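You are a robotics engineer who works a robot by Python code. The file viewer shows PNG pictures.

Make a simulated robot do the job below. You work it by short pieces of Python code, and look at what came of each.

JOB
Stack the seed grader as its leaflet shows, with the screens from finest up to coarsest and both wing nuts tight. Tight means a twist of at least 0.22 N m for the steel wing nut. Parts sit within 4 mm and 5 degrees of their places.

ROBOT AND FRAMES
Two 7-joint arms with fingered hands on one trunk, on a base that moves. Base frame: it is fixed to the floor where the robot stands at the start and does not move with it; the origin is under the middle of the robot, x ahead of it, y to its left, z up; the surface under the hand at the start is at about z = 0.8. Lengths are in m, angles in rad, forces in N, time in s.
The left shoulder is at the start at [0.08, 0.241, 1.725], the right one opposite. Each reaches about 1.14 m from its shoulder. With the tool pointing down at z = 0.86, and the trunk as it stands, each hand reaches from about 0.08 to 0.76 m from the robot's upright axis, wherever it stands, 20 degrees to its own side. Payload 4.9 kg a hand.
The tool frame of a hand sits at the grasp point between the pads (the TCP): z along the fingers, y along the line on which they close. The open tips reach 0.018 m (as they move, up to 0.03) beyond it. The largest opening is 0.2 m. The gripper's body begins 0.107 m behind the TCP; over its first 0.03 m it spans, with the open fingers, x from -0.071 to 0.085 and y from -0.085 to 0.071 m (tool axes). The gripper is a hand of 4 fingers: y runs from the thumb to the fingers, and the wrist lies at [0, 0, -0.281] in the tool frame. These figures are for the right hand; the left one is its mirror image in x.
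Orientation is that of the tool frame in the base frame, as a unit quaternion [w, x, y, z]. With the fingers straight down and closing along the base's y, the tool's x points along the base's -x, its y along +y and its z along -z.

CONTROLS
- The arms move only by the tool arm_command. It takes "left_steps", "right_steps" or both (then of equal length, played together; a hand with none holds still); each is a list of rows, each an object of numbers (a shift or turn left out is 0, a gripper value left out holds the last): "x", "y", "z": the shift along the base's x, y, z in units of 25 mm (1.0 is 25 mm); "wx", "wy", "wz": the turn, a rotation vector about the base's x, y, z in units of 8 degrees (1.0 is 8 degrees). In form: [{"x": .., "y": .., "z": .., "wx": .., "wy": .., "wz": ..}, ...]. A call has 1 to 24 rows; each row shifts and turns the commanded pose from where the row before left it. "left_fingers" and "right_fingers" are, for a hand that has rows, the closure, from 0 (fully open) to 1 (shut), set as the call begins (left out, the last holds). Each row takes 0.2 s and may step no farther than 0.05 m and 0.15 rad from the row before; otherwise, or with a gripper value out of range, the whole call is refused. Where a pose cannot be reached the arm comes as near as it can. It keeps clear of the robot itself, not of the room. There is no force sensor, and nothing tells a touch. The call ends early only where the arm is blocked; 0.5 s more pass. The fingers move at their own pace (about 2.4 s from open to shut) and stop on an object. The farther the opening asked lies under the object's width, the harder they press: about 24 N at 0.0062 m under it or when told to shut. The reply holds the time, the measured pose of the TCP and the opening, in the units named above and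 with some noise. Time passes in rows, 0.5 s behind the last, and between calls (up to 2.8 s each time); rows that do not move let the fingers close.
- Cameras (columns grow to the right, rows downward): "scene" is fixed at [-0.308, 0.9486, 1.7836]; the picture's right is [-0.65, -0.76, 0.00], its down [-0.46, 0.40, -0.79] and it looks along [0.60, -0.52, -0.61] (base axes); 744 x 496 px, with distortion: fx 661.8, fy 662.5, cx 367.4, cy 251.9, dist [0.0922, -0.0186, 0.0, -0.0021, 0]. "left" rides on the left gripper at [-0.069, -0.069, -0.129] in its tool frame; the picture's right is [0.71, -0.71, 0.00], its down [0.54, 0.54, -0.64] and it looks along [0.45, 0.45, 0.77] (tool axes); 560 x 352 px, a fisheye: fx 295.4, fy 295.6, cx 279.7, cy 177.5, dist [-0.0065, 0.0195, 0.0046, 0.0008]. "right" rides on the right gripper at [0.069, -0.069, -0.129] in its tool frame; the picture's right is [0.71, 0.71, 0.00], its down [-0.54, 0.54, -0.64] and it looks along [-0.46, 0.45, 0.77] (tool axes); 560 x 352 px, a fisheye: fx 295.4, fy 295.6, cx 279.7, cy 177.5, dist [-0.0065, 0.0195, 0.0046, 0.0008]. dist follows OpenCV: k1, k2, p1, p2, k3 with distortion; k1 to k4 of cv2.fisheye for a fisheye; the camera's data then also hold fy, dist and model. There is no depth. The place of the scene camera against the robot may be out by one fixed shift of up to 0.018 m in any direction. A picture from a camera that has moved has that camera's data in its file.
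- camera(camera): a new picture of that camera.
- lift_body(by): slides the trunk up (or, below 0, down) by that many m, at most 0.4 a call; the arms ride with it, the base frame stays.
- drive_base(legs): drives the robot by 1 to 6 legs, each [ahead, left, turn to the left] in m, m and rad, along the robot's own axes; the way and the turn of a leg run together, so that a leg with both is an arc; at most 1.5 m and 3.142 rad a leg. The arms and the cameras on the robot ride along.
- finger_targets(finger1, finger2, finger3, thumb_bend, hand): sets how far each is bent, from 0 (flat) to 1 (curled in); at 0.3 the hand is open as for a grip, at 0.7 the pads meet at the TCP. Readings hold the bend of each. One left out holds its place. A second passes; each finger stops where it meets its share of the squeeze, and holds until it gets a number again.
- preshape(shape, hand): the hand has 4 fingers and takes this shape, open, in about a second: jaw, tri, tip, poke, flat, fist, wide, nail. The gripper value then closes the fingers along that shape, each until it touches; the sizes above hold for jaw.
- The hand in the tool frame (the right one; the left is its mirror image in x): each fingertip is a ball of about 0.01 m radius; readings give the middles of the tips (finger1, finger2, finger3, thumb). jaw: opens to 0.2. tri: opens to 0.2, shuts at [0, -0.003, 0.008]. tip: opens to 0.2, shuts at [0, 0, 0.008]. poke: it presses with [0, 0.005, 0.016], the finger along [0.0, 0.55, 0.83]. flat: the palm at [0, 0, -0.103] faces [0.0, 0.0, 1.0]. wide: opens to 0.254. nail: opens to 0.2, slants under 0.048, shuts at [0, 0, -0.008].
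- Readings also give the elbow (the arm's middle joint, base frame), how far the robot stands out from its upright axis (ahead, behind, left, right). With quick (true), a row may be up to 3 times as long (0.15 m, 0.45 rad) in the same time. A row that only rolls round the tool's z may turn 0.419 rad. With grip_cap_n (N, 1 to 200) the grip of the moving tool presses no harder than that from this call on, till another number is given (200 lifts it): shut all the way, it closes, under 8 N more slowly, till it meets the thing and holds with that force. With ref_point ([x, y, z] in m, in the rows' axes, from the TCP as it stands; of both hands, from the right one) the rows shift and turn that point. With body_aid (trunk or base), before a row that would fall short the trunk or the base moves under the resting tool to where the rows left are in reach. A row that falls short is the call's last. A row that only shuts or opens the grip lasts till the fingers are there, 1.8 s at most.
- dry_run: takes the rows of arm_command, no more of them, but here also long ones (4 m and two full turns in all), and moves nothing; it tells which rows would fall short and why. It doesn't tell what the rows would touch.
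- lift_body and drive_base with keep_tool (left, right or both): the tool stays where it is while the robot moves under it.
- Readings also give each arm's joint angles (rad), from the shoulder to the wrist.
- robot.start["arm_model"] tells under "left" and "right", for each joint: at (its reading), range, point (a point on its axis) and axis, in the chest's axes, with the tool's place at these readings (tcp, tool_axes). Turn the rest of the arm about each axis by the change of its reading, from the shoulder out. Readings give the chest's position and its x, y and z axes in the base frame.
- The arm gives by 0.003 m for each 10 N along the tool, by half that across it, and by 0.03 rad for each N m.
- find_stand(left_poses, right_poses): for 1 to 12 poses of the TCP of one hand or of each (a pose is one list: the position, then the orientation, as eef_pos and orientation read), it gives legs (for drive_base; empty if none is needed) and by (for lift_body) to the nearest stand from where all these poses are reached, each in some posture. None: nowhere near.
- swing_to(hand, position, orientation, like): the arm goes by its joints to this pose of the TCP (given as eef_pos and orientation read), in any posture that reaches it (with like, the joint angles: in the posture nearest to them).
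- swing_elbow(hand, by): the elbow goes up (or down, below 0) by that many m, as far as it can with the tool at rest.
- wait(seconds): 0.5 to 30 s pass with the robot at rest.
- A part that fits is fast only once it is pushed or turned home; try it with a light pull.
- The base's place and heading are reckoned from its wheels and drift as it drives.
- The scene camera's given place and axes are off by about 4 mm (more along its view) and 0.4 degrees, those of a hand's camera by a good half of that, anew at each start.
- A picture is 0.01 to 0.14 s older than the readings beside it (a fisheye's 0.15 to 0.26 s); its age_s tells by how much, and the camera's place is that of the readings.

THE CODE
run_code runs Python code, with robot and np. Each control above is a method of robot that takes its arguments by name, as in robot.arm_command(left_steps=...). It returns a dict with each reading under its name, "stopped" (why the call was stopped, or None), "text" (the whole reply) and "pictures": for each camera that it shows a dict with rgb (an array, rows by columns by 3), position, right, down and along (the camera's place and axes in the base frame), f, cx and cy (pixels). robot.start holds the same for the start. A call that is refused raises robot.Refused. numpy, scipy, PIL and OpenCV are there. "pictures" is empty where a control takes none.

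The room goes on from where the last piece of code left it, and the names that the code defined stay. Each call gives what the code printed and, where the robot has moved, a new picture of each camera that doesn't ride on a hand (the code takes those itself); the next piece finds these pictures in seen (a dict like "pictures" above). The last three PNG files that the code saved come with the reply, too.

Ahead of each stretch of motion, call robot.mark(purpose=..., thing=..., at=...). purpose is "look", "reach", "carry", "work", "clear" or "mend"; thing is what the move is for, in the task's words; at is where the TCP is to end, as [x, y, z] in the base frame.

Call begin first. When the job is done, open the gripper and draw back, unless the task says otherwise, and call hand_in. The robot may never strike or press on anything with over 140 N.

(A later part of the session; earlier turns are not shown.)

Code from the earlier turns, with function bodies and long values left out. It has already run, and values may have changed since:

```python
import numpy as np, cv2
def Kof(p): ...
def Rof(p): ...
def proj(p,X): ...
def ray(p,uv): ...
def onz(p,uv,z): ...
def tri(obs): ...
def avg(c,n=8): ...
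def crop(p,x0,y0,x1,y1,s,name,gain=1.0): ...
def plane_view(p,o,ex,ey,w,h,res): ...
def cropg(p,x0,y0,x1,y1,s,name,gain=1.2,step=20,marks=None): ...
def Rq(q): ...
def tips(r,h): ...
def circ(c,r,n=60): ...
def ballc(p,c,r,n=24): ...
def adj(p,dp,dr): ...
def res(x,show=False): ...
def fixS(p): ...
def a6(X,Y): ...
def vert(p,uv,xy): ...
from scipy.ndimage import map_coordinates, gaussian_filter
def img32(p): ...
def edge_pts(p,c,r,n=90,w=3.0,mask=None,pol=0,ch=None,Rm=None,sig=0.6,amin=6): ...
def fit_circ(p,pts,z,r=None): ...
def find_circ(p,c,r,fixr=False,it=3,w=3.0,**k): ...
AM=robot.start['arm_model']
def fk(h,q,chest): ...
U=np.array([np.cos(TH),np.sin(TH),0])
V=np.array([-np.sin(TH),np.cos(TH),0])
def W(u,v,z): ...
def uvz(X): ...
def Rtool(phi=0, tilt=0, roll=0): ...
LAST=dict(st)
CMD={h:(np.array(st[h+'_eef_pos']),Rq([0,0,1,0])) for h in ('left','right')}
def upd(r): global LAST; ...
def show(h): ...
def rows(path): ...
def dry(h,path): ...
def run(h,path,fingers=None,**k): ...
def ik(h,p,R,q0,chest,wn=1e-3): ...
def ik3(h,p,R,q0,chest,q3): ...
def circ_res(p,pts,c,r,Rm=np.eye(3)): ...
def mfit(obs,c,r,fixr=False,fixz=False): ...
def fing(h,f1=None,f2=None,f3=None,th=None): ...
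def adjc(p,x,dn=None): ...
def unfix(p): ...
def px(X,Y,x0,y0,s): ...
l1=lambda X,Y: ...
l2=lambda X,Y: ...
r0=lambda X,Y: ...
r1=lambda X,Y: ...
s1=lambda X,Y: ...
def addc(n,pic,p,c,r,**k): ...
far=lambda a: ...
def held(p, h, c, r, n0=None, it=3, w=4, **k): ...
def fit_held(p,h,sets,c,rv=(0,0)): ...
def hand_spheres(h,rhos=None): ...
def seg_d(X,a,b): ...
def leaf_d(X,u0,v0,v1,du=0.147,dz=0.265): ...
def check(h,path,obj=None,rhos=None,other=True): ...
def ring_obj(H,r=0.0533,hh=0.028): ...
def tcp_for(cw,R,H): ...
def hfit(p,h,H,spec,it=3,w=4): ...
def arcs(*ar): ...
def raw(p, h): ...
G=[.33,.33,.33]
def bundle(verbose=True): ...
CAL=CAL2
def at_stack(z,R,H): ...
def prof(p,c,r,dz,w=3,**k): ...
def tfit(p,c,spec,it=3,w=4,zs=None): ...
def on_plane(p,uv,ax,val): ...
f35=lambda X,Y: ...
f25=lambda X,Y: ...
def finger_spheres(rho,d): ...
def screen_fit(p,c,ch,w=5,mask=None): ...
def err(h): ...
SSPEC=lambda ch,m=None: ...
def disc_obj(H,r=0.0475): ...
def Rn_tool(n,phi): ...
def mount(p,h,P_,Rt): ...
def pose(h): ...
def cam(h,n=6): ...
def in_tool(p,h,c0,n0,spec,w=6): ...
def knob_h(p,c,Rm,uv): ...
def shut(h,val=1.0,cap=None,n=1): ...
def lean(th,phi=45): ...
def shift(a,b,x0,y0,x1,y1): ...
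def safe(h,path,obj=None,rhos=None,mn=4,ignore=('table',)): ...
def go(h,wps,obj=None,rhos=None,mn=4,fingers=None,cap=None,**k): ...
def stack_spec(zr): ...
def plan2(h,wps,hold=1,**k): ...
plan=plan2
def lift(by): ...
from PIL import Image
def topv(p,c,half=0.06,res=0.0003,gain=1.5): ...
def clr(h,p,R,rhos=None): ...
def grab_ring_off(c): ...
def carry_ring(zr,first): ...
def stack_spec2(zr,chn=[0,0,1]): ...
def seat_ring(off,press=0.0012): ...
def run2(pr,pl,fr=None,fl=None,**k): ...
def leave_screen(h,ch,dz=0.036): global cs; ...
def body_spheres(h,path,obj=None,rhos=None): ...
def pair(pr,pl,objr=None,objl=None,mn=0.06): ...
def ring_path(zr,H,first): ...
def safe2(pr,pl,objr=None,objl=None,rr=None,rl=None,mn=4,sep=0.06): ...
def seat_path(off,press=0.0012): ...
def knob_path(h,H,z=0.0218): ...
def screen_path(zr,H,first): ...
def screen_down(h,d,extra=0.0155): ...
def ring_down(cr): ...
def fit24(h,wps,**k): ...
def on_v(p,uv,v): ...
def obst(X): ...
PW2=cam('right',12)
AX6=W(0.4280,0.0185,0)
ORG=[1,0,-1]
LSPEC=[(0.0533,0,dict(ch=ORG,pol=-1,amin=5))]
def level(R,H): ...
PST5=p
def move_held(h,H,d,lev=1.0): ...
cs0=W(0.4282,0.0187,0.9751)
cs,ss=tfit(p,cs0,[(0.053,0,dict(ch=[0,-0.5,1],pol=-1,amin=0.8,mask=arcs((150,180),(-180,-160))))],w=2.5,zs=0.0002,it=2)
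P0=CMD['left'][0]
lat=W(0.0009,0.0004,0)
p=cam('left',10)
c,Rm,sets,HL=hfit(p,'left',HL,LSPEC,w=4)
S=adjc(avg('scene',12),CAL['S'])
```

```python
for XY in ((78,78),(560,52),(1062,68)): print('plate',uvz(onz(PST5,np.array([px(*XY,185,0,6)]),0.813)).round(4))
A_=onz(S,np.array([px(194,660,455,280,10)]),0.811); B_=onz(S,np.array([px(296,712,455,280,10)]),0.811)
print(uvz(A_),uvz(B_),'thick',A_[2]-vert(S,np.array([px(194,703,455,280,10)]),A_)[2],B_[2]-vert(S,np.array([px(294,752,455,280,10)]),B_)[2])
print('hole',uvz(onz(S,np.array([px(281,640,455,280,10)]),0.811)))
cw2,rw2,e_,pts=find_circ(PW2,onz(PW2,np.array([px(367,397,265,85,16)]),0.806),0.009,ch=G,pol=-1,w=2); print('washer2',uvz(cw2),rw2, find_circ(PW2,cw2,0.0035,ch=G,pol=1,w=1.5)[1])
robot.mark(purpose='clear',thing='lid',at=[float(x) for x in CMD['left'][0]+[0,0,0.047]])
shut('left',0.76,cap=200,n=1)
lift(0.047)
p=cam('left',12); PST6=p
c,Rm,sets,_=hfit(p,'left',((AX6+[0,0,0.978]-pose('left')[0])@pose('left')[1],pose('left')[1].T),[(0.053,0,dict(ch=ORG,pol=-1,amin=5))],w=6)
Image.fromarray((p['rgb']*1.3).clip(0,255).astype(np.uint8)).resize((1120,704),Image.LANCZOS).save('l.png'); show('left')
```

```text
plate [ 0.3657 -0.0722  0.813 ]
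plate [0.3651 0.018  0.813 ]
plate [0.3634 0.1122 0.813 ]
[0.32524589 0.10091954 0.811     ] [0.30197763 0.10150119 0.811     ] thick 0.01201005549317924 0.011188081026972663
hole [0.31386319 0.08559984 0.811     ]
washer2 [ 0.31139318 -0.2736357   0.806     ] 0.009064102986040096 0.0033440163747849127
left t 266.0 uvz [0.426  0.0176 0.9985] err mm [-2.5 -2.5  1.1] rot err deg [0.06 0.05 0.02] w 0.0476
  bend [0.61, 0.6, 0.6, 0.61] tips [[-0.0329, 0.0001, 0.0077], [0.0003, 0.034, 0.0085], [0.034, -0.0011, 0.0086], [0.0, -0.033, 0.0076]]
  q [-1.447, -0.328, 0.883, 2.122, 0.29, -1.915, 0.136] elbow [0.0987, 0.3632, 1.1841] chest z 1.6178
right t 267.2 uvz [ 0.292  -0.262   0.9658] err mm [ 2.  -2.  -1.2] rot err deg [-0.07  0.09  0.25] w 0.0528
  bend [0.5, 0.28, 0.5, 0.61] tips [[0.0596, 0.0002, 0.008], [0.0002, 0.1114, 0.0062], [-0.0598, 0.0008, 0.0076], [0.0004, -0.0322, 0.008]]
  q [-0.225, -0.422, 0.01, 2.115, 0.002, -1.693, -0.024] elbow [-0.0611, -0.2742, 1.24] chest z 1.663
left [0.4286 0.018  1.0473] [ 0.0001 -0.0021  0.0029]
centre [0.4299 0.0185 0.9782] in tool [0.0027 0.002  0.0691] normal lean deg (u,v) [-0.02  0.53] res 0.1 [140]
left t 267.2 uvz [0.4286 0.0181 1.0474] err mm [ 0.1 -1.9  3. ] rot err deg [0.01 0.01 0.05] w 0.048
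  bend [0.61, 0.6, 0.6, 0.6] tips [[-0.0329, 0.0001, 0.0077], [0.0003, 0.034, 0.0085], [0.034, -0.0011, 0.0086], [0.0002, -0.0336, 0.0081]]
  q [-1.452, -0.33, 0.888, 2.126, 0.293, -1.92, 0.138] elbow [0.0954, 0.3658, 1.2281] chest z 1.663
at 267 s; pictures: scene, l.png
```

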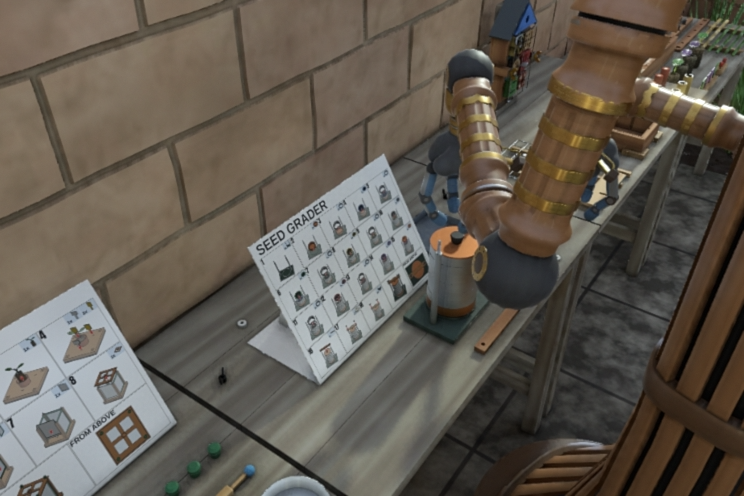

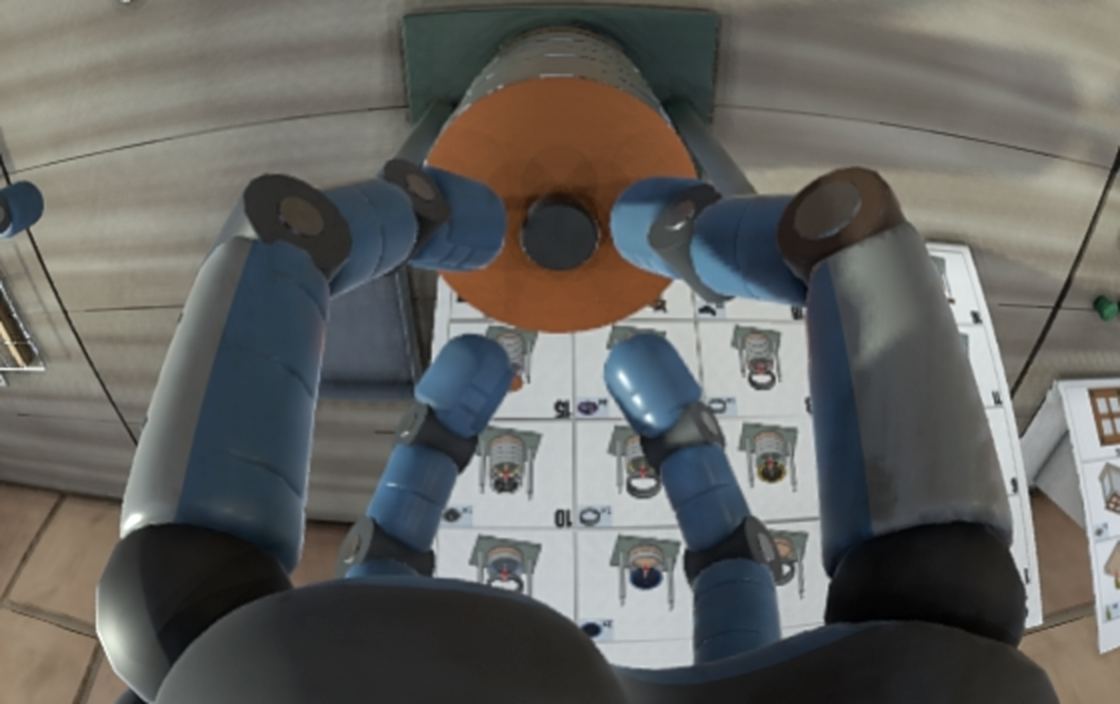

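```python
robot.mark(purpose='reach',thing='wooden bar',at=[float(x) for x in W(0.3136,-0.04,0.816)])
r=upd(robot.preshape(shape='nail',hand='right')); show('right')
q=cam('right'); Image.fromarray((q['rgb']*1.2).clip(0,255).astype(np.uint8)).resize((1120,704),Image.LANCZOS).save('r.png')
S=adjc(avg('scene',12),CAL['S']); print(r['text'][:1500])
```

```text
right t 268.1 uvz [ 0.2918 -0.262   0.966 ] err mm [ 1.8 -2.  -1. ] rot err deg [-0.07  0.09  0.25] w 0.1942
  bend [0.0, 0.3, 0.0, 0.31] tips [[0.1419, 0.0001, -0.0107], [0.0001, 0.1097, 0.0079], [-0.1415, 0.0005, -0.0089], [0.0004, -0.1093, 0.0096]]
  q [-0.225, -0.422, 0.01, 2.115, 0.002, -1.693, -0.023] elbow [-0.0611, -0.2742, 1.24] chest z 1.6631
t: 268.1
left_eef_pos: [0.4126, 0.1168, 1.0475]
left_orientation: [-0.004, 0.873, 0.488, -0.014]
left_width: 0.048
left_shape: jaw
left_bend: [0.61, 0.6, 0.6, 0.6]
left_fingertips: [[-0.0329, 0.0001, 0.0077], [0.0003, 0.034, 0.0085], [0.034, -0.0011, 0.0086], [0.0002, -0.0336, 0.0081]]
left_joint angles: [-1.452, -0.33, 0.888, 2.128, 0.293, -1.92, 0.14]
left_elbow: [0.0954, 0.3658, 1.2281]
right_eef_pos: [0.3446, -0.1872, 0.966]
right_orientation: [0.0, 0.618, 0.786, -0.001]
right_width: 0.1942
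right_shape: nail
right_bend: [0.0, 0.3, 0.0, 0.31]
right_fingertips: [[0.1419, 0.0001, -0.0107], [0.0001, 0.1097, 0.0079], [-0.1415, 0.0005, -0.0089], [0.0004, -0.1093, 0.0096]]
right_joint angles: [-0.225, -0.422, 0.01, 2.115, 0.002, -1.693, -0.023]
right_elbow: [-0.0611, -0.2742, 1.24]
trunk travel left (down, up): [-0.683, 0.157]
robot x, y, heading: [0.0044, 0.0007, 0.002]
stands out: [0.491, 0.3, 0.447, 0.338]
chest position: [0.0015, -0.0002, 1.6631]
chest axes: [[1.0, 0.0, -0.0015], [0.0, 1.0, -0.0001], [0.0015, 0.0001, 1.0]]
at 268 s; pictures: scene, r.png
```

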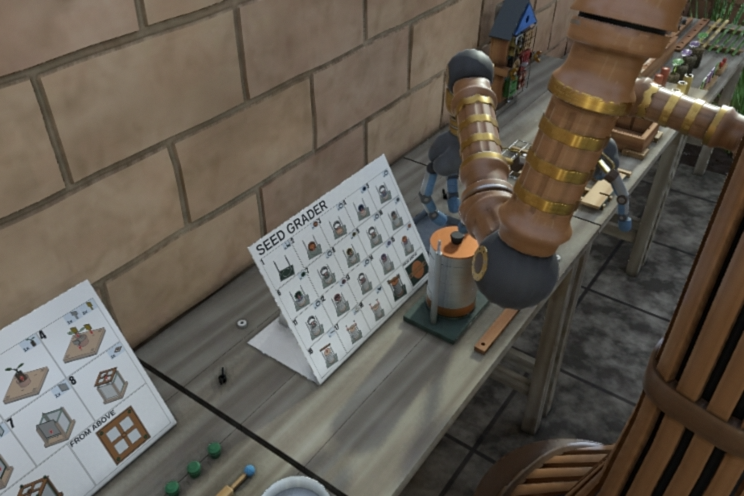

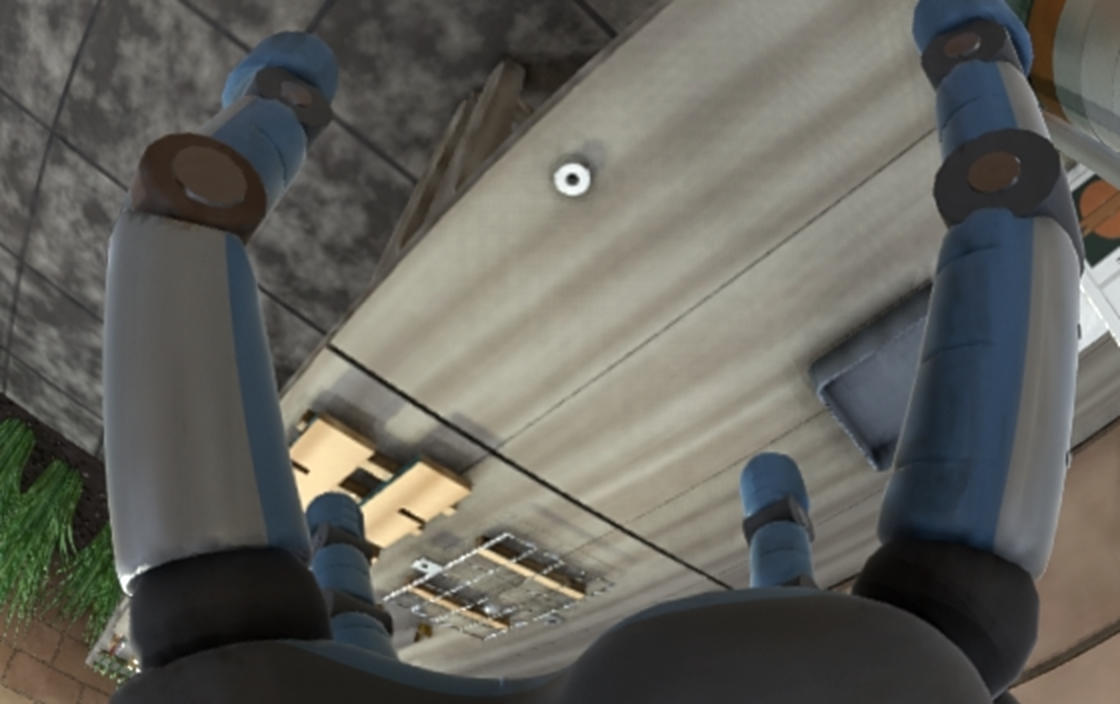

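```python
_obst1=obst
def obst(X):
    o=_obst1(X)
    rr=np.hypot(X[:,0]-0.4285,X[:,1]-0.019)
    def cyl(r,z0,z1):
        a=rr-r; b=np.maximum(z0-X[:,2],X[:,2]-z1); return np.where((a>0)|(b>0),np.hypot(np.maximum(a,0),np.maximum(b,0)),np.maximum(a,b))
    o['stack']=np.minimum(cyl(0.0535,0.8,0.978),cyl(0.013,0.8,0.995))
    D=np.maximum(np.array([0.365,-0.073,0.8])-X,X-np.array([0.492,0.113,0.813])); o['plate']=np.linalg.norm(np.maximum(D,0),axis=1)
    return o
NAIL=lambda w:[0.146,0.01+w/2+0.008,0.146,0.01+w/2+0.008]
cw1=W(0.7516,0.327,0.806)
pl=plan('left',[(W(0.45,0.09,1.085),Rtool(-35)),(W(0.60,0.25,1.115),Rtool(-10)),(W(0.768,0.33,1.11),Rtool(10)),(W(0.764,0.329,0.93),None),(cw1+W(0.002,0.001,0.05),None)],v=0.04,rnd=0.06,acc=3,hold=2)
check('left',pl,rhos=NAIL(0.03)); print(robot.dry_run(left_steps=rows(pl)[:24])['text'][:300])
cb=W(0.3136,-0.040,0.812)
pr=plan('right',[(W(0.292,-0.14,0.92),None),(W(0.305,-0.05,0.875),None),(cb+W(-0.002,0.001,0.04),None)],v=0.025,rnd=0.05,acc=3,hold=2)
check('right',pr,rhos=NAIL(0.036))
print(clr('right',cb+[0,0,0.004],Rtool(),NAIL(0.036)))
print(clr('right',cb+W(0,-0.006,0.004),Rtool(),NAIL(0.036)))
```

```text
clear: {'hand-postA': (27, 2), 'hand-leaflet': (15, 16), 'hand-wall': (30, 15), 'hand-table': (37, 23), 'hand-prop': (16, 23), 'hand-stack': (37, 1)} rows 23 q4 min 0.83 q6 -2.10..-1.24 q7 -0.51..0.15
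left hand would fall short: row 13, 14, 15, 16, 18, 19 (row 13: joint 1 at its end (1 is at the shoulder); short by 0.034 m and 0.07 rad; another posture of the arm reaches the last pose; with body_aid the robot looks for a place from which the rows are in reach)
left fingertips at the last pose, as
clear: {'hand-postB': (24, 15), 'hand-table': (33, 15), 'hand-stack': (5, 15), 'hand-plate': (25, 15), 'hand-other': (6, 12), 'arm-other': (0, 12)} rows 15 q4 min 1.67 q6 -1.69..-1.47 q7 -0.01..0.61
{'postB': (22.2, [0.0, 0.073, -0.048]), 'table': (-3.2, [0.146, 0.0, 0.008]), 'stack': (5.1, [0.0, 0.073, -0.048]), 'plate': (-0.8, [0.0, 0.043, -0.002])}
{'postB': (20.6, [0.0, 0.073, -0.048]), 'table': (-3.2, [0.146, 0.0, 0.008]), 'stack': (9.8, [0.033, 0.049, -0.113]), 'plate': (-0.8, [0.0, 0.043, -0.002])}
at 268 s; pictures: scene
```

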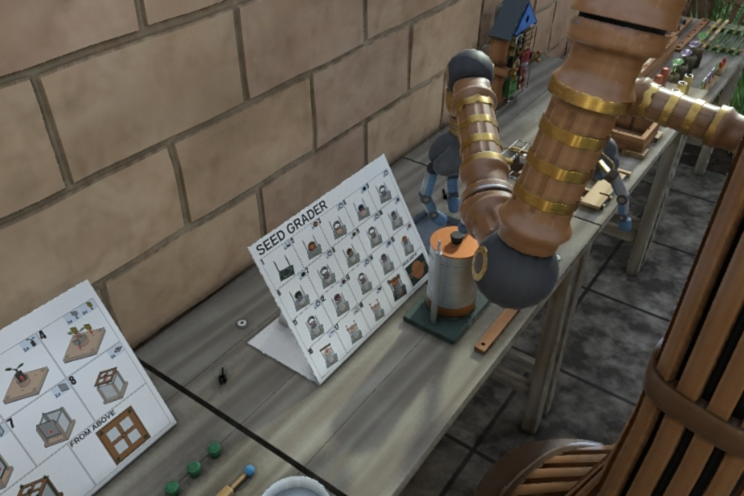

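```python
for th in (12,20):
    pl=plan('left',[(W(0.45,0.09,1.08),lean(th*0.5,-35)),(W(0.60,0.25,1.112),lean(th,-10)),(W(0.775,0.33,1.108),lean(th*0.4,10)),(W(0.768,0.329,1.0),lean(0,10)),(cw1+W(0.003,0.001,0.05),None)],v=0.04,rnd=0.06,acc=3,hold=2)
    check('left',pl,rhos=NAIL(0.03)); print(robot.dry_run(left_steps=rows(pl)[:24])['text'][:300])
q=np.array(LAST['left_joint angles'])
for i,(p_,R_) in enumerate(pl):
    q,e,pts=ik('left',p_,R_,q,np.array(LAST['chest position']))
    if i%2==0: print(i,q.round(2),pts[3].round(3))
```

```text
clear: {'hand-postA': (23, 3), 'hand-leaflet': (14, 18), 'hand-wall': (27, 15), 'hand-table': (37, 23), 'hand-prop': (16, 23), 'hand-stack': (37, 1)} rows 23 q4 min 0.83 q6 -1.91..-1.23 q7 -0.46..0.28
every row is in reach
left fingertips at the last pose, as now bent (base frame): [[0.671, 0.461, 0.85], [0.689, 0.505, 0.85], [0.644, 0.522, 0.85], [0.626, 0.478, 0.85]]
clear: {'hand-postA': (21, 3), 'hand-leaflet': (14, 18), 'hand-wall': (29, 15), 'hand-table': (37, 23), 'hand-prop': (16, 23), 'hand-stack': (37, 1)} rows 23 q4 min 0.83 q6 -1.91..-1.22 q7 -0.44..0.37
every row is in reach
left fingertips at the last pose, as now bent (base frame): [[0.671, 0.461, 0.85], [0.689, 0.505, 0.85], [0.644, 0.523, 0.85], [0.626, 0.478, 0.85]]
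0 [-1.44 -0.33  0.89  2.12  0.29 -1.92  0.12] [0.093 0.364 1.231]
2 [-1.44 -0.45  0.87  2.22  0.3  -1.85  0.26] [0.085 0.415 1.249]
4 [-1.34 -0.57  0.86  2.31  0.28 -1.75  0.36] [0.056 0.462 1.272]
6 [-1.15 -0.5   0.94  2.28  0.27 -1.72  0.24] [0.028 0.431 1.259]
8 [-0.96 -0.33  1.03  2.21  0.21 -1.7   0.07] [0.033 0.365 1.234]
10 [-0.72  0.07  1.12  2.05 -0.02 -1.79 -0.26] [0.137 0.238 1.218]
12 [-0.47  0.43  1.12  1.79 -0.32 -1.78 -0.45] [0.275 0.182 1.265]
14 [-0.3   0.62  1.11  1.52 -0.49 -1.7  -0.44] [0.35  0.194 1.31 ]
16 [-0.22  0.65  1.11  1.28 -0.56 -1.59 -0.4 ] [0.362 0.215 1.318]
18 [-0.16  0.63  1.11  1.09 -0.56 -1.43 -0.36] [0.356 0.234 1.312]
20 [-0.08  0.63  1.11  0.88 -0.59 -1.26 -0.33] [0.357 0.257 1.313]
22 [-0.05  0.64  1.11  0.83 -0.6  -1.22 -0.32] [0.358 0.264 1.315]
at 268 s; pictures: scene
```

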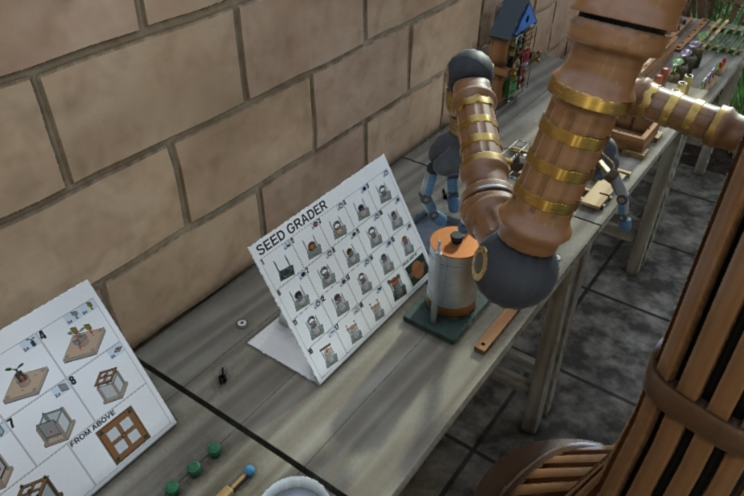

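```python
th=13
pl=plan('left',[(W(0.445,0.08,1.085),lean(th*0.4,-36)),(W(0.60,0.25,1.115),lean(th,-10)),(W(0.775,0.33,1.11),lean(th*0.4,10)),(W(0.77,0.329,1.0),lean(0,10)),(cw1+W(0.003,0.001,0.05),None)],v=0.04,rnd=0.06,acc=3,hold=2)
cb=W(0.3136,-0.044,0.812)
pr=plan('right',[(W(0.29,-0.15,0.92),None),(W(0.30,-0.055,0.875),None),(cb+W(-0.002,0.001,0.04),None)],v=0.022,rnd=0.05,acc=3,hold=2); pr=[pr[0]]*(len(pl)-len(pr))+pr
check('left',pl[:7],rhos=[0.146,0.11,0.146,0.11]); check('left',pl[:10],rhos=[0.146,0.06,0.146,0.06])
robot.mark(purpose='reach',thing='wooden bar (right hand); left hand reaches for the far washer',at=[float(x) for x in cb+[0,0,0.004]])
upd(robot.preshape(shape='nail',hand='left'))
safe2(pr,pl,rr=NAIL(0.036),rl=NAIL(0.03),sep=0.02)
run2(pr,pl,fr=1-0.035/0.2,fl=1-0.029/0.2)
p=cam('right',12); PB1=p; Image.fromarray((p['rgb']*1.2).clip(0,255).astype(np.uint8)).resize((1120,704),Image.LANCZOS).save('r.png')
q=cam('left',12); PW1=q; Image.fromarray((q['rgb']*1.4).clip(0,255).astype(np.uint8)).resize((1120,704),Image.LANCZOS).save('l.png')
S=adjc(avg('scene',12),CAL['S']); cropg(S,420,200,600,380,6,'s.png',gain=1.4)
```

```text
clear: {} rows 6 q4 min 2.14 q6 -1.92..-1.88 q7 0.06..0.27
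clear: {'hand-postA': (34, 2), 'hand-leaflet': (38, 9)} rows 9 q4 min 2.10 q6 -1.92..-1.88 q7 -0.24..0.27
right clear: {'hand-postB': (23, 23), 'hand-table': (33, 23), 'hand-stack': (9, 23), 'hand-plate': (25, 23), } rows 23 q4 min 1.67 q6 -1.70..-1.47 q7 -0.02..0.60
left clear: {'hand-postA': (29, 2), 'hand-leaflet': (15, 18), 'hand-wall': (27, 15), 'hand-table': (37, 23), 'hand-prop': (16, 23), 'hand-stack': (38, 1)} rows 23 q4 min 0.83 q6 -1.92..-1.23 q7 -0.45..0.26
between arms min 0.051 at row 0 of 23
every row is in reach
left fingertips at the last pose, as now bent (base frame): [[0.715, 0.358, 0.87], [0.758, 0.535, 
right t 276.5 uvz [ 0.313  -0.0423  0.8504] err mm [ 1.4  0.7 -1.6] rot err deg [-0.07  0.09  0.25] w 0.0357
  bend [0.0, 0.69, 0.0, 0.58] tips [[0.1459, 0.0001, -0.0141], [0.0003, 0.0272, -0.0079], [-0.1464, -0.0007, -0.0128], [0.0005, -0.0277, -0.0081]]
  q [-0.307, -0.227, -0.428, 1.662, -0.096, -1.456, 0.497] elbow [0.0126, -0.2448, 1.2224] chest z 1.6646
left t 276.5 uvz [0.7543 0.3259 0.8585] err mm [-0.3 -2.1  2.5] rot err deg [ 0.    0.16 -0.24] w 0.0292
  bend [0.0, 0.7, 0.0, 0.59] tips [[-0.1464, -0.0003, -0.0136], [-0.0004, 0.0235, -0.0083], [0.1444, 0.0008, -0.0108], [-0.0004, -0.0237, -0.0084]]
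  q [-0.014, 0.569, 0.916, 0.855, -0.464, -1.262, -0.26] elbow [0.3407, 0.2706, 1.3032] chest z 1.6646
at 276 s; pictures: scene, r.png, l.png, s.png
```

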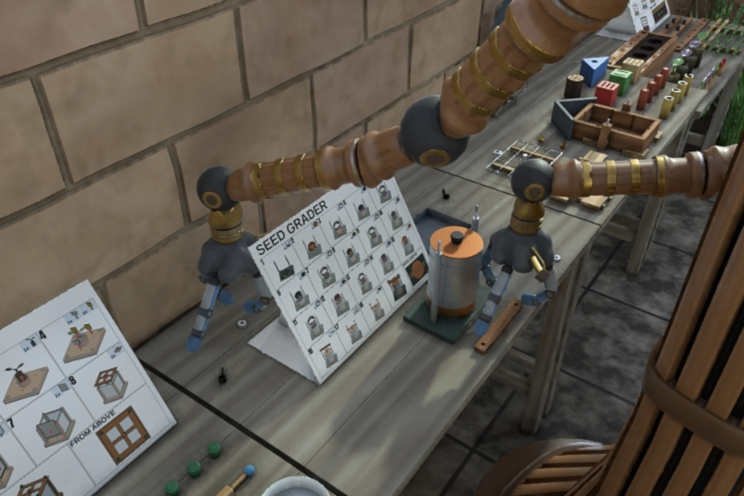

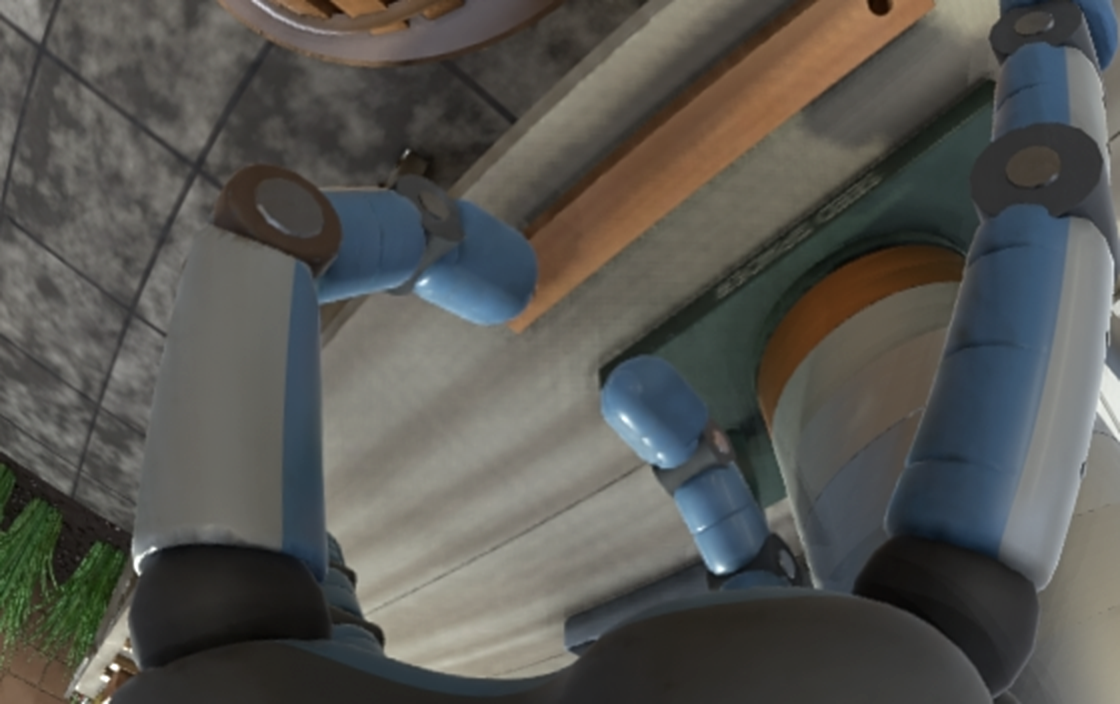

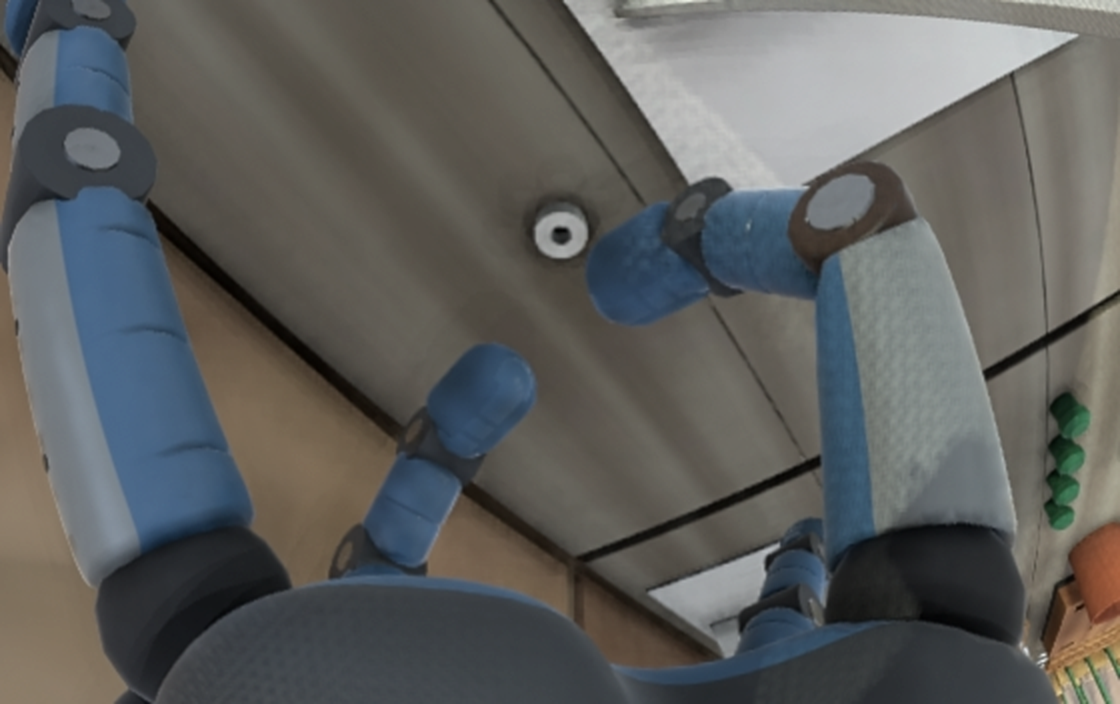

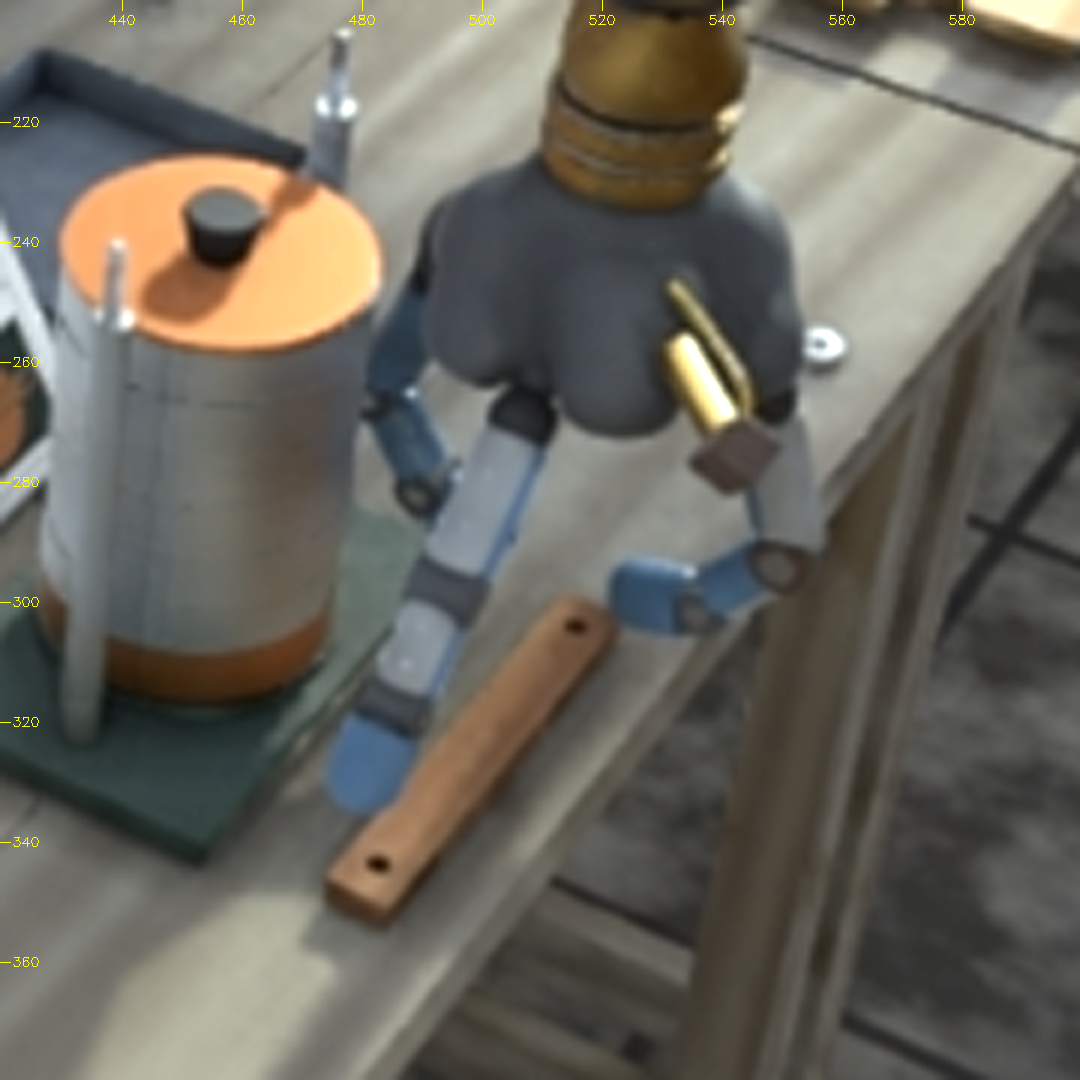

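```python
def tool_pt(p,h,uv,ax,val):
    P_,Rt=pose(h); o=(p['position']-P_)@Rt; d=ray(p,np.array([uv],float))[0]@Rt; return o+d*(val-o[ax])/d[ax]
P_,Rt=pose('right')
for nm,XY in (('thumb distal',(433,204)),('thumb mid',(289,207)),('f2 distal',(720,445)),('f2 mid',(789,567))):
    print(nm,[tool_pt(PB1,'right',px(*XY,0,0,2),0,x).round(4) for x in (0.010,0.013)])
cropg(PB1,90,60,420,310,4,'r.png',gain=1.3,marks=[proj(PB1,ballc(PB1,t,0.01)) if False else proj(PB1,t) for t in tips(LAST,'right')])
# bar edges
def line_edge(p,A,B,n=60,w=4,ch=None,pol=0,amin=5):
    X=A+np.linspace(0,1,n)[:,None]*(B-A); uv=proj(p,X); t=proj(p,X+1e-4*(B-A))-uv; t/=np.linalg.norm(t,axis=1)[:,None]; nn=np.c_[t[:,1],-t[:,0]]
    im=img32(p); im=(im@np.array(ch if ch is not None else G,np.float32)); im=gaussian_filter(im,0.6); s=np.arange(-w,w+.01,0.1); out=[]
    for i in range(n):
        Q=uv[i]+s[:,None]*nn[i]
        if Q.min()<1 or Q[:,0].max()>im.shape[1]-2 or Q[:,1].max()>im.shape[0]-2: continue
        g=map_coordinates(im,[Q[:,1]+.5*nn[i,1],Q[:,0]+.5*nn[i,0]],order=1)-map_coordinates(im,[Q[:,1]-.5*nn[i,1],Q[:,0]-.5*nn[i,0]],order=1)
        m=gaussian_filter(np.abs(g) if pol==0 else pol*g,3); j=m.argmax()
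        if 0<j<len(s)-1 and m[j]>amin: out.append(Q[j])
    return np.array(out)
for u_,ch in ((0.3256,ORG),(0.3016,[1,0,0])):
    e_=line_edge(PB1,W(u_,-0.04,0.812),W(u_,0.07,0.812),ch=ch); X=uvz(onz(PB1,e_,0.812)); k=np.polyfit(X[:,1],X[:,0],1); print('edge u at v=-0.04: %.4f slope deg %.2f'%(np.polyval(k,-0.04),np.degrees(k[0])),len(e_),np.std(X[:,0]-np.polyval(k,X[:,1])))
print('corner',uvz(onz(PB1,np.array([px(518,333,0,0,2)]),0.812)),'left corner',uvz(onz(PB1,np.array([px(934,5,0,0,2)]),0.812)),'plate corner',uvz(onz(PB1,np.array([px(603,385,0,0,2)]),0.813)),uvz(onz(PB1,np.array([px(600,368,0,0,2)]),0.80)))
cW1,rW,e_,pts=find_circ(PW1,onz(PW1,np.array([px(561,234,0,0,2)]),0.806),0.009,ch=G,pol=-1,w=3); cW1,rW,e_=mfit([(PW1,pts)],cW1,0.009,fixr=True); print('washer1',uvz(cW1),rW,(cW1-pose('left')[0])@pose('left')[1])
cropg(PW1,250,85,310,145,12,'l.png',gain=1.5,step=10,marks=[pts])
```

```text
thumb distal [array([ 0.01  , -0.0527, -0.0132]), array([ 0.013 , -0.0536, -0.0192])]
thumb mid [array([ 0.01  , -0.0761, -0.0464]), array([ 0.013 , -0.0758, -0.0507])]
f2 distal [array([ 0.01  ,  0.0534, -0.016 ]), array([ 0.013 ,  0.0469, -0.0219])]
f2 mid [array([ 0.01  ,  0.082 , -0.0478]), array([ 0.013,  0.074, -0.052])]
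edge u at v=-0.04: 0.3237 slope deg 0.02 60 6.354534041837154e-05
edge u at v=-0.04: 0.3000 slope deg -0.00 58 9.438002817535898e-05
corner [ 0.32362787 -0.07651098  0.812     ] left corner [0.32324703 0.10168906 0.812     ] plate corner [ 0.36329349 -0.07121459  0.813     ] [ 0.364913   -0.07337865  0.8       ]
washer1 [0.75286019 0.32752074 0.80976899] 0.009 [ 0.00089857 -0.00048982  0.04952552]
at 276 s; pictures: r.png, l.png
```

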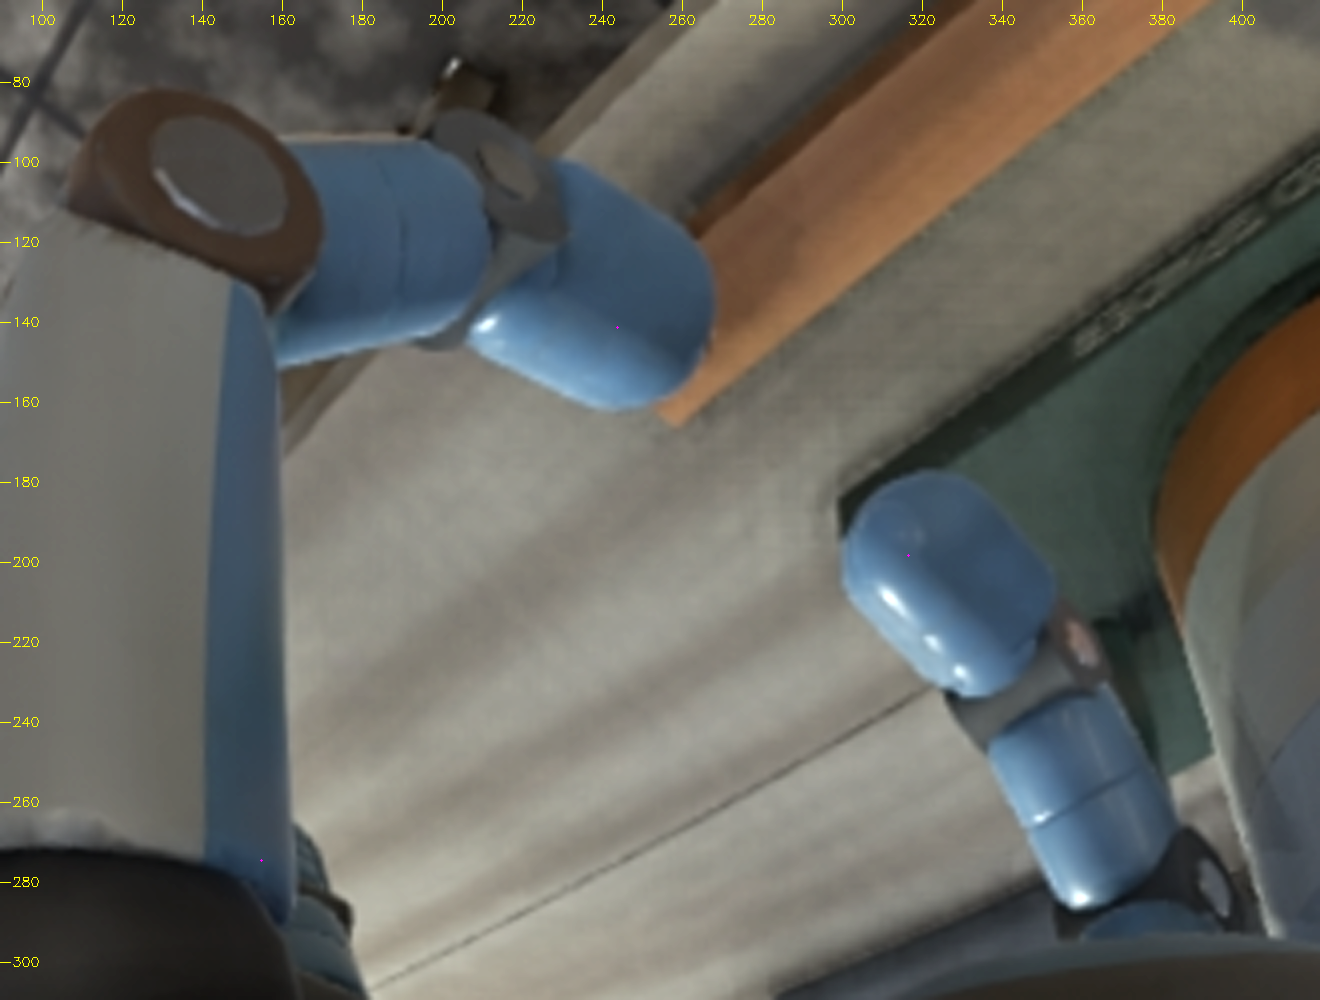

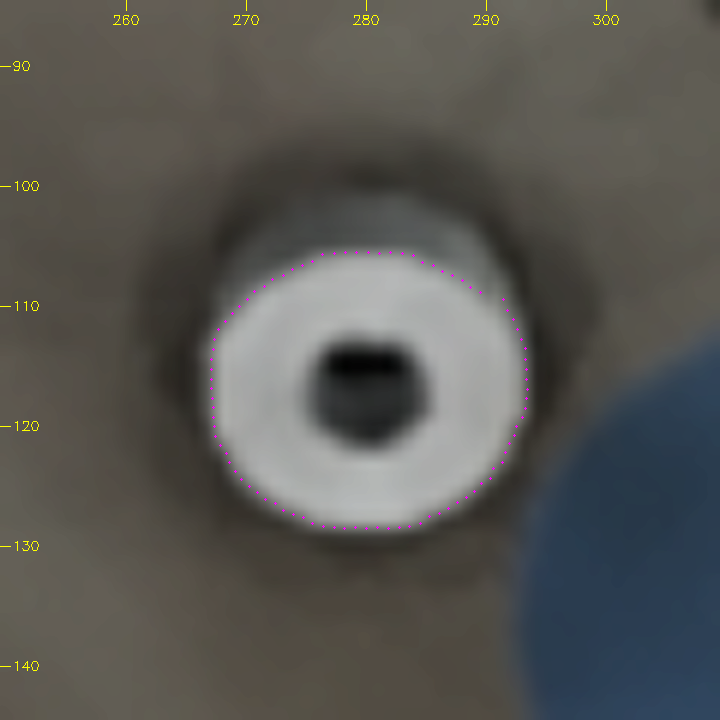

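```python
e=err('right'); print(uvz(e))
ee=W(0.001,0.0,-0.0012)
wps=[(W(0.3115,-0.0415,0.8155)-ee,None),(W(0.3045,-0.036,0.809)-ee,None),(W(0.3025,-0.035,0.8055)-ee,None)]
pr=plan('right',wps,v=0.007,rnd=0.003,acc=2,hold=1)
print(len(pr),robot.dry_run(right_steps=rows(pr))['text'][:60])
run('right',pr)
p=cam('right',10); PB2=p; Image.fromarray((p['rgb']*1.2).clip(0,255).astype(np.uint8)).resize((1120,704),Image.LANCZOS).save('r.png')
for u_,ch in ((0.3215,ORG),(0.2975,[1,0,0])):
    e_=line_edge(p,W(u_,-0.01,0.812),W(u_+0.001,0.06,0.812),ch=ch,w=7); X=uvz(onz(p,e_,0.812)); k=np.polyfit(X[:,1],X[:,0],1); print('edge u at v=-0.035: %.4f slope deg %.2f'%(np.polyval(k,-0.035),np.degrees(k[0])),len(e_),np.std(X[:,0]-np.polyval(k,X[:,1])))
S=adjc(avg('scene',12),CAL['S']); cropg(S,450,250,580,380,8,'s.png',gain=1.4)
```

```text
[ 0.00197777  0.00139409 -0.00100227]
11 every row is in reach
right fingertips at the last pose, as 
right t 278.7 uvz [ 0.3021 -0.0353  0.8043] err mm [ 0.6 -0.3 -2.4] rot err deg [-0.16  0.02  0.25] w 0.0355
  bend [0.0, 0.69, 0.0, 0.58] tips [[0.1459, 0.0001, -0.0141], [0.0003, 0.0272, -0.0079], [-0.1464, -0.0007, -0.0128], [0.0005, -0.0277, -0.0081]]
  q [-0.312, -0.211, -0.447, 1.534, -0.098, -1.342, 0.532] elbow [0.0196, -0.2386, 1.2216] chest z 1.6646
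edge u at v=-0.035: 0.3194 slope deg 0.78 60 5.932471623273224e-05
edge u at v=-0.035: 0.2960 slope deg 0.88 60 9.293862053691002e-05
at 279 s; pictures: scene, r.png, s.png
```

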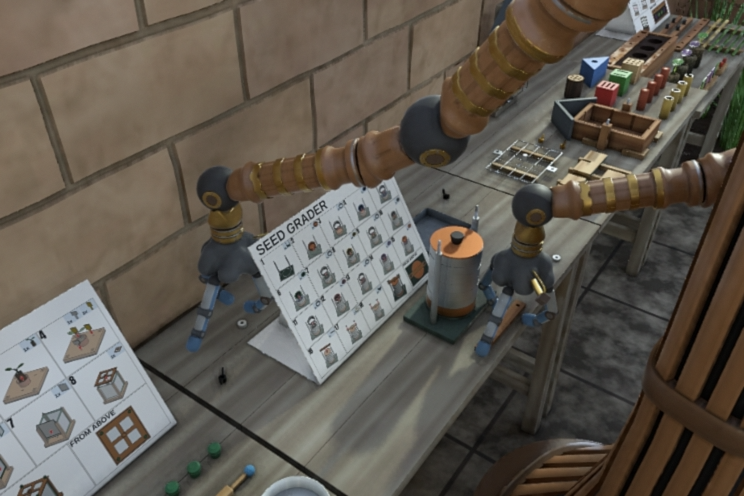

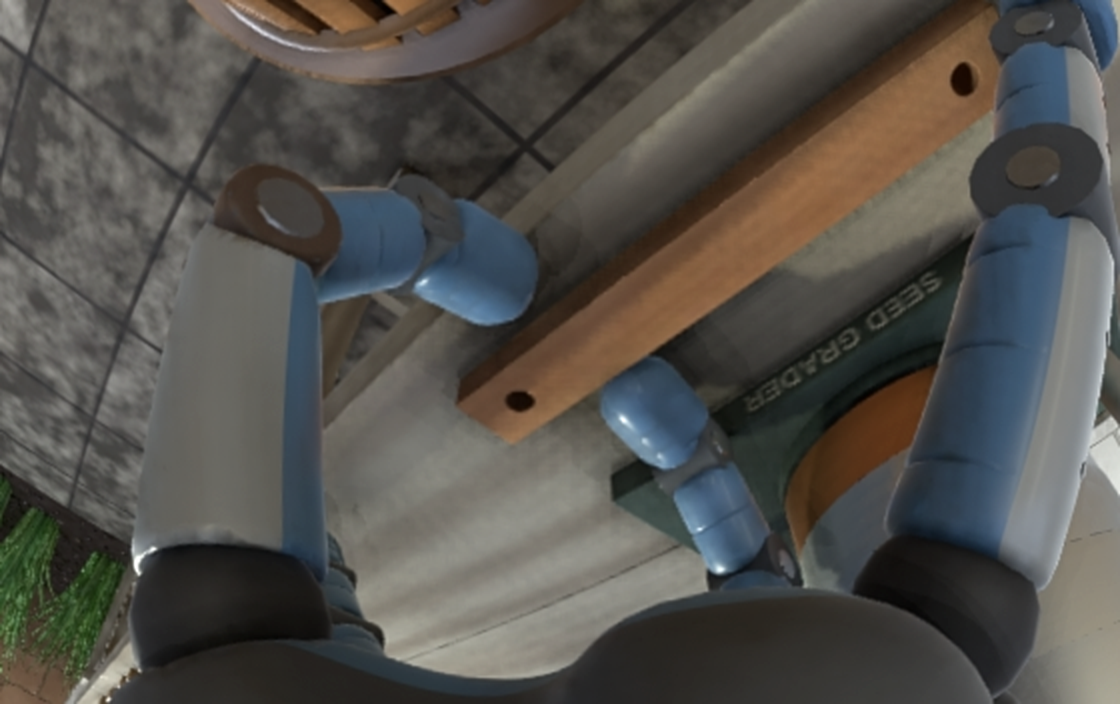

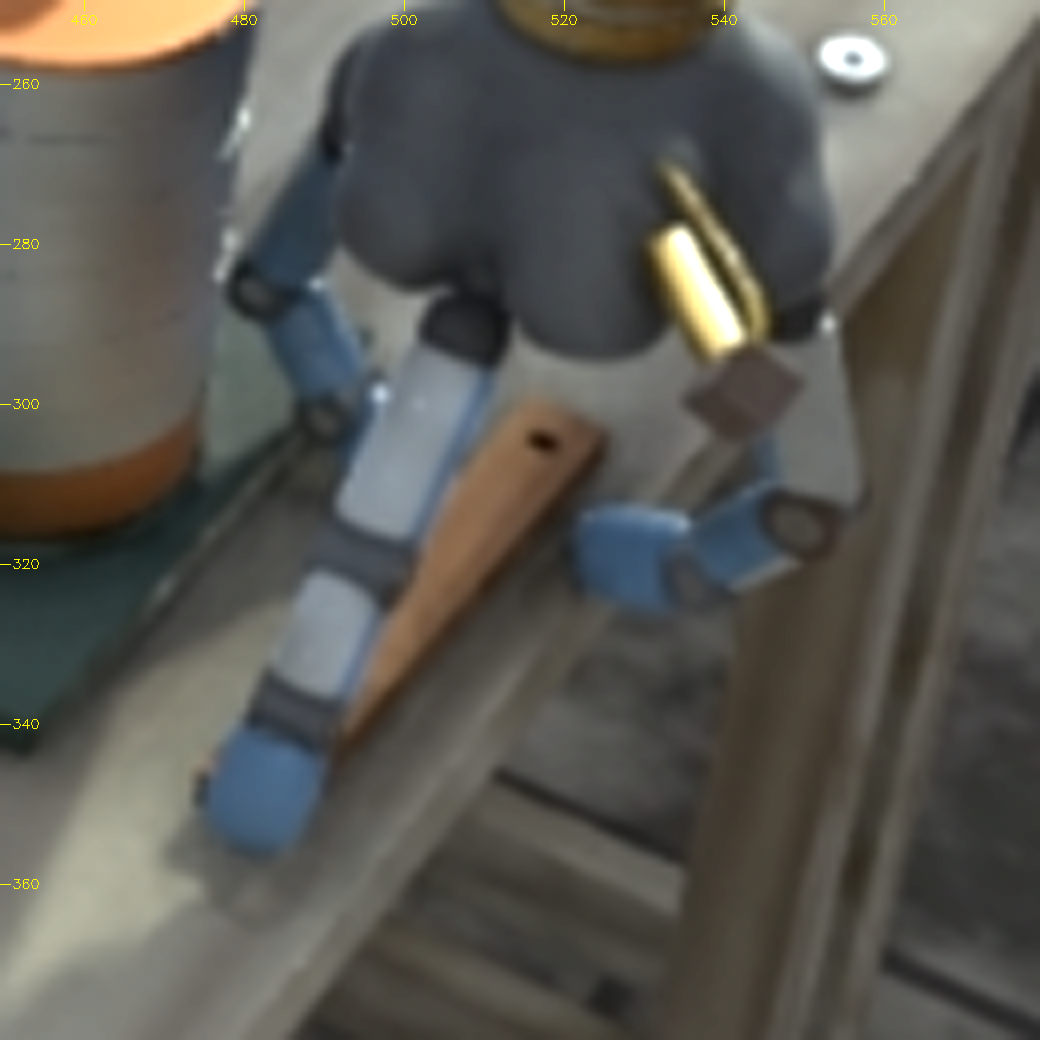

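```python
run('right',plan('right',[(CMD['right'][0]+W(0,0,-0.0025),None)],n=2,hold=0))
p=cam('right',10); PB3=p; show('right')
print('thumb',shift(PB2,p,205,90,275,165),'f2',shift(PB2,p,298,180,360,240),'bar hole',shift(PB2,p,235,185,290,222))
cropg(p,170,60,420,260,4,'r.png',gain=1.5)
```

```text
right t 279.6 uvz [ 0.3034 -0.0353  0.8038] err mm [ 1.9 -0.3 -0.4] rot err deg [-0.09 -0.07  0.25] w 0.0346
  bend [0.0, 0.7, 0.0, 0.58] tips [[0.1459, 0.0001, -0.0141], [-0.0005, 0.0259, -0.0081], [-0.1464, -0.0007, -0.0128], [0.0005, -0.0277, -0.0081]]
  q [-0.312, -0.209, -0.447, 1.529, -0.096, -1.337, 0.534] elbow [0.0226, -0.2421, 1.2202] chest z 1.6646
right t 279.6 uvz [ 0.3039 -0.0356  0.8041] err mm [ 2.4 -0.6 -0.1] rot err deg [-0.09 -0.16  0.28] w 0.0346
  bend [0.0, 0.7, 0.0, 0.58] tips [[0.1459, 0.0001, -0.0141], [-0.0005, 0.0259, -0.0081], [-0.1464, -0.0007, -0.0128], [0.0005, -0.0277, -0.0081]]
  q [-0.312, -0.209, -0.447, 1.529, -0.096, -1.337, 0.534] elbow [0.0226, -0.2421, 1.2202] chest z 1.6646
thumb (np.float64(0.0), np.float64(0.0), 0.99) f2 (np.float64(-0.25), np.float64(-0.62), 0.97) bar hole (np.float64(-3.25), np.float64(1.12), 0.98)
at 280 s; pictures: scene, r.png
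```

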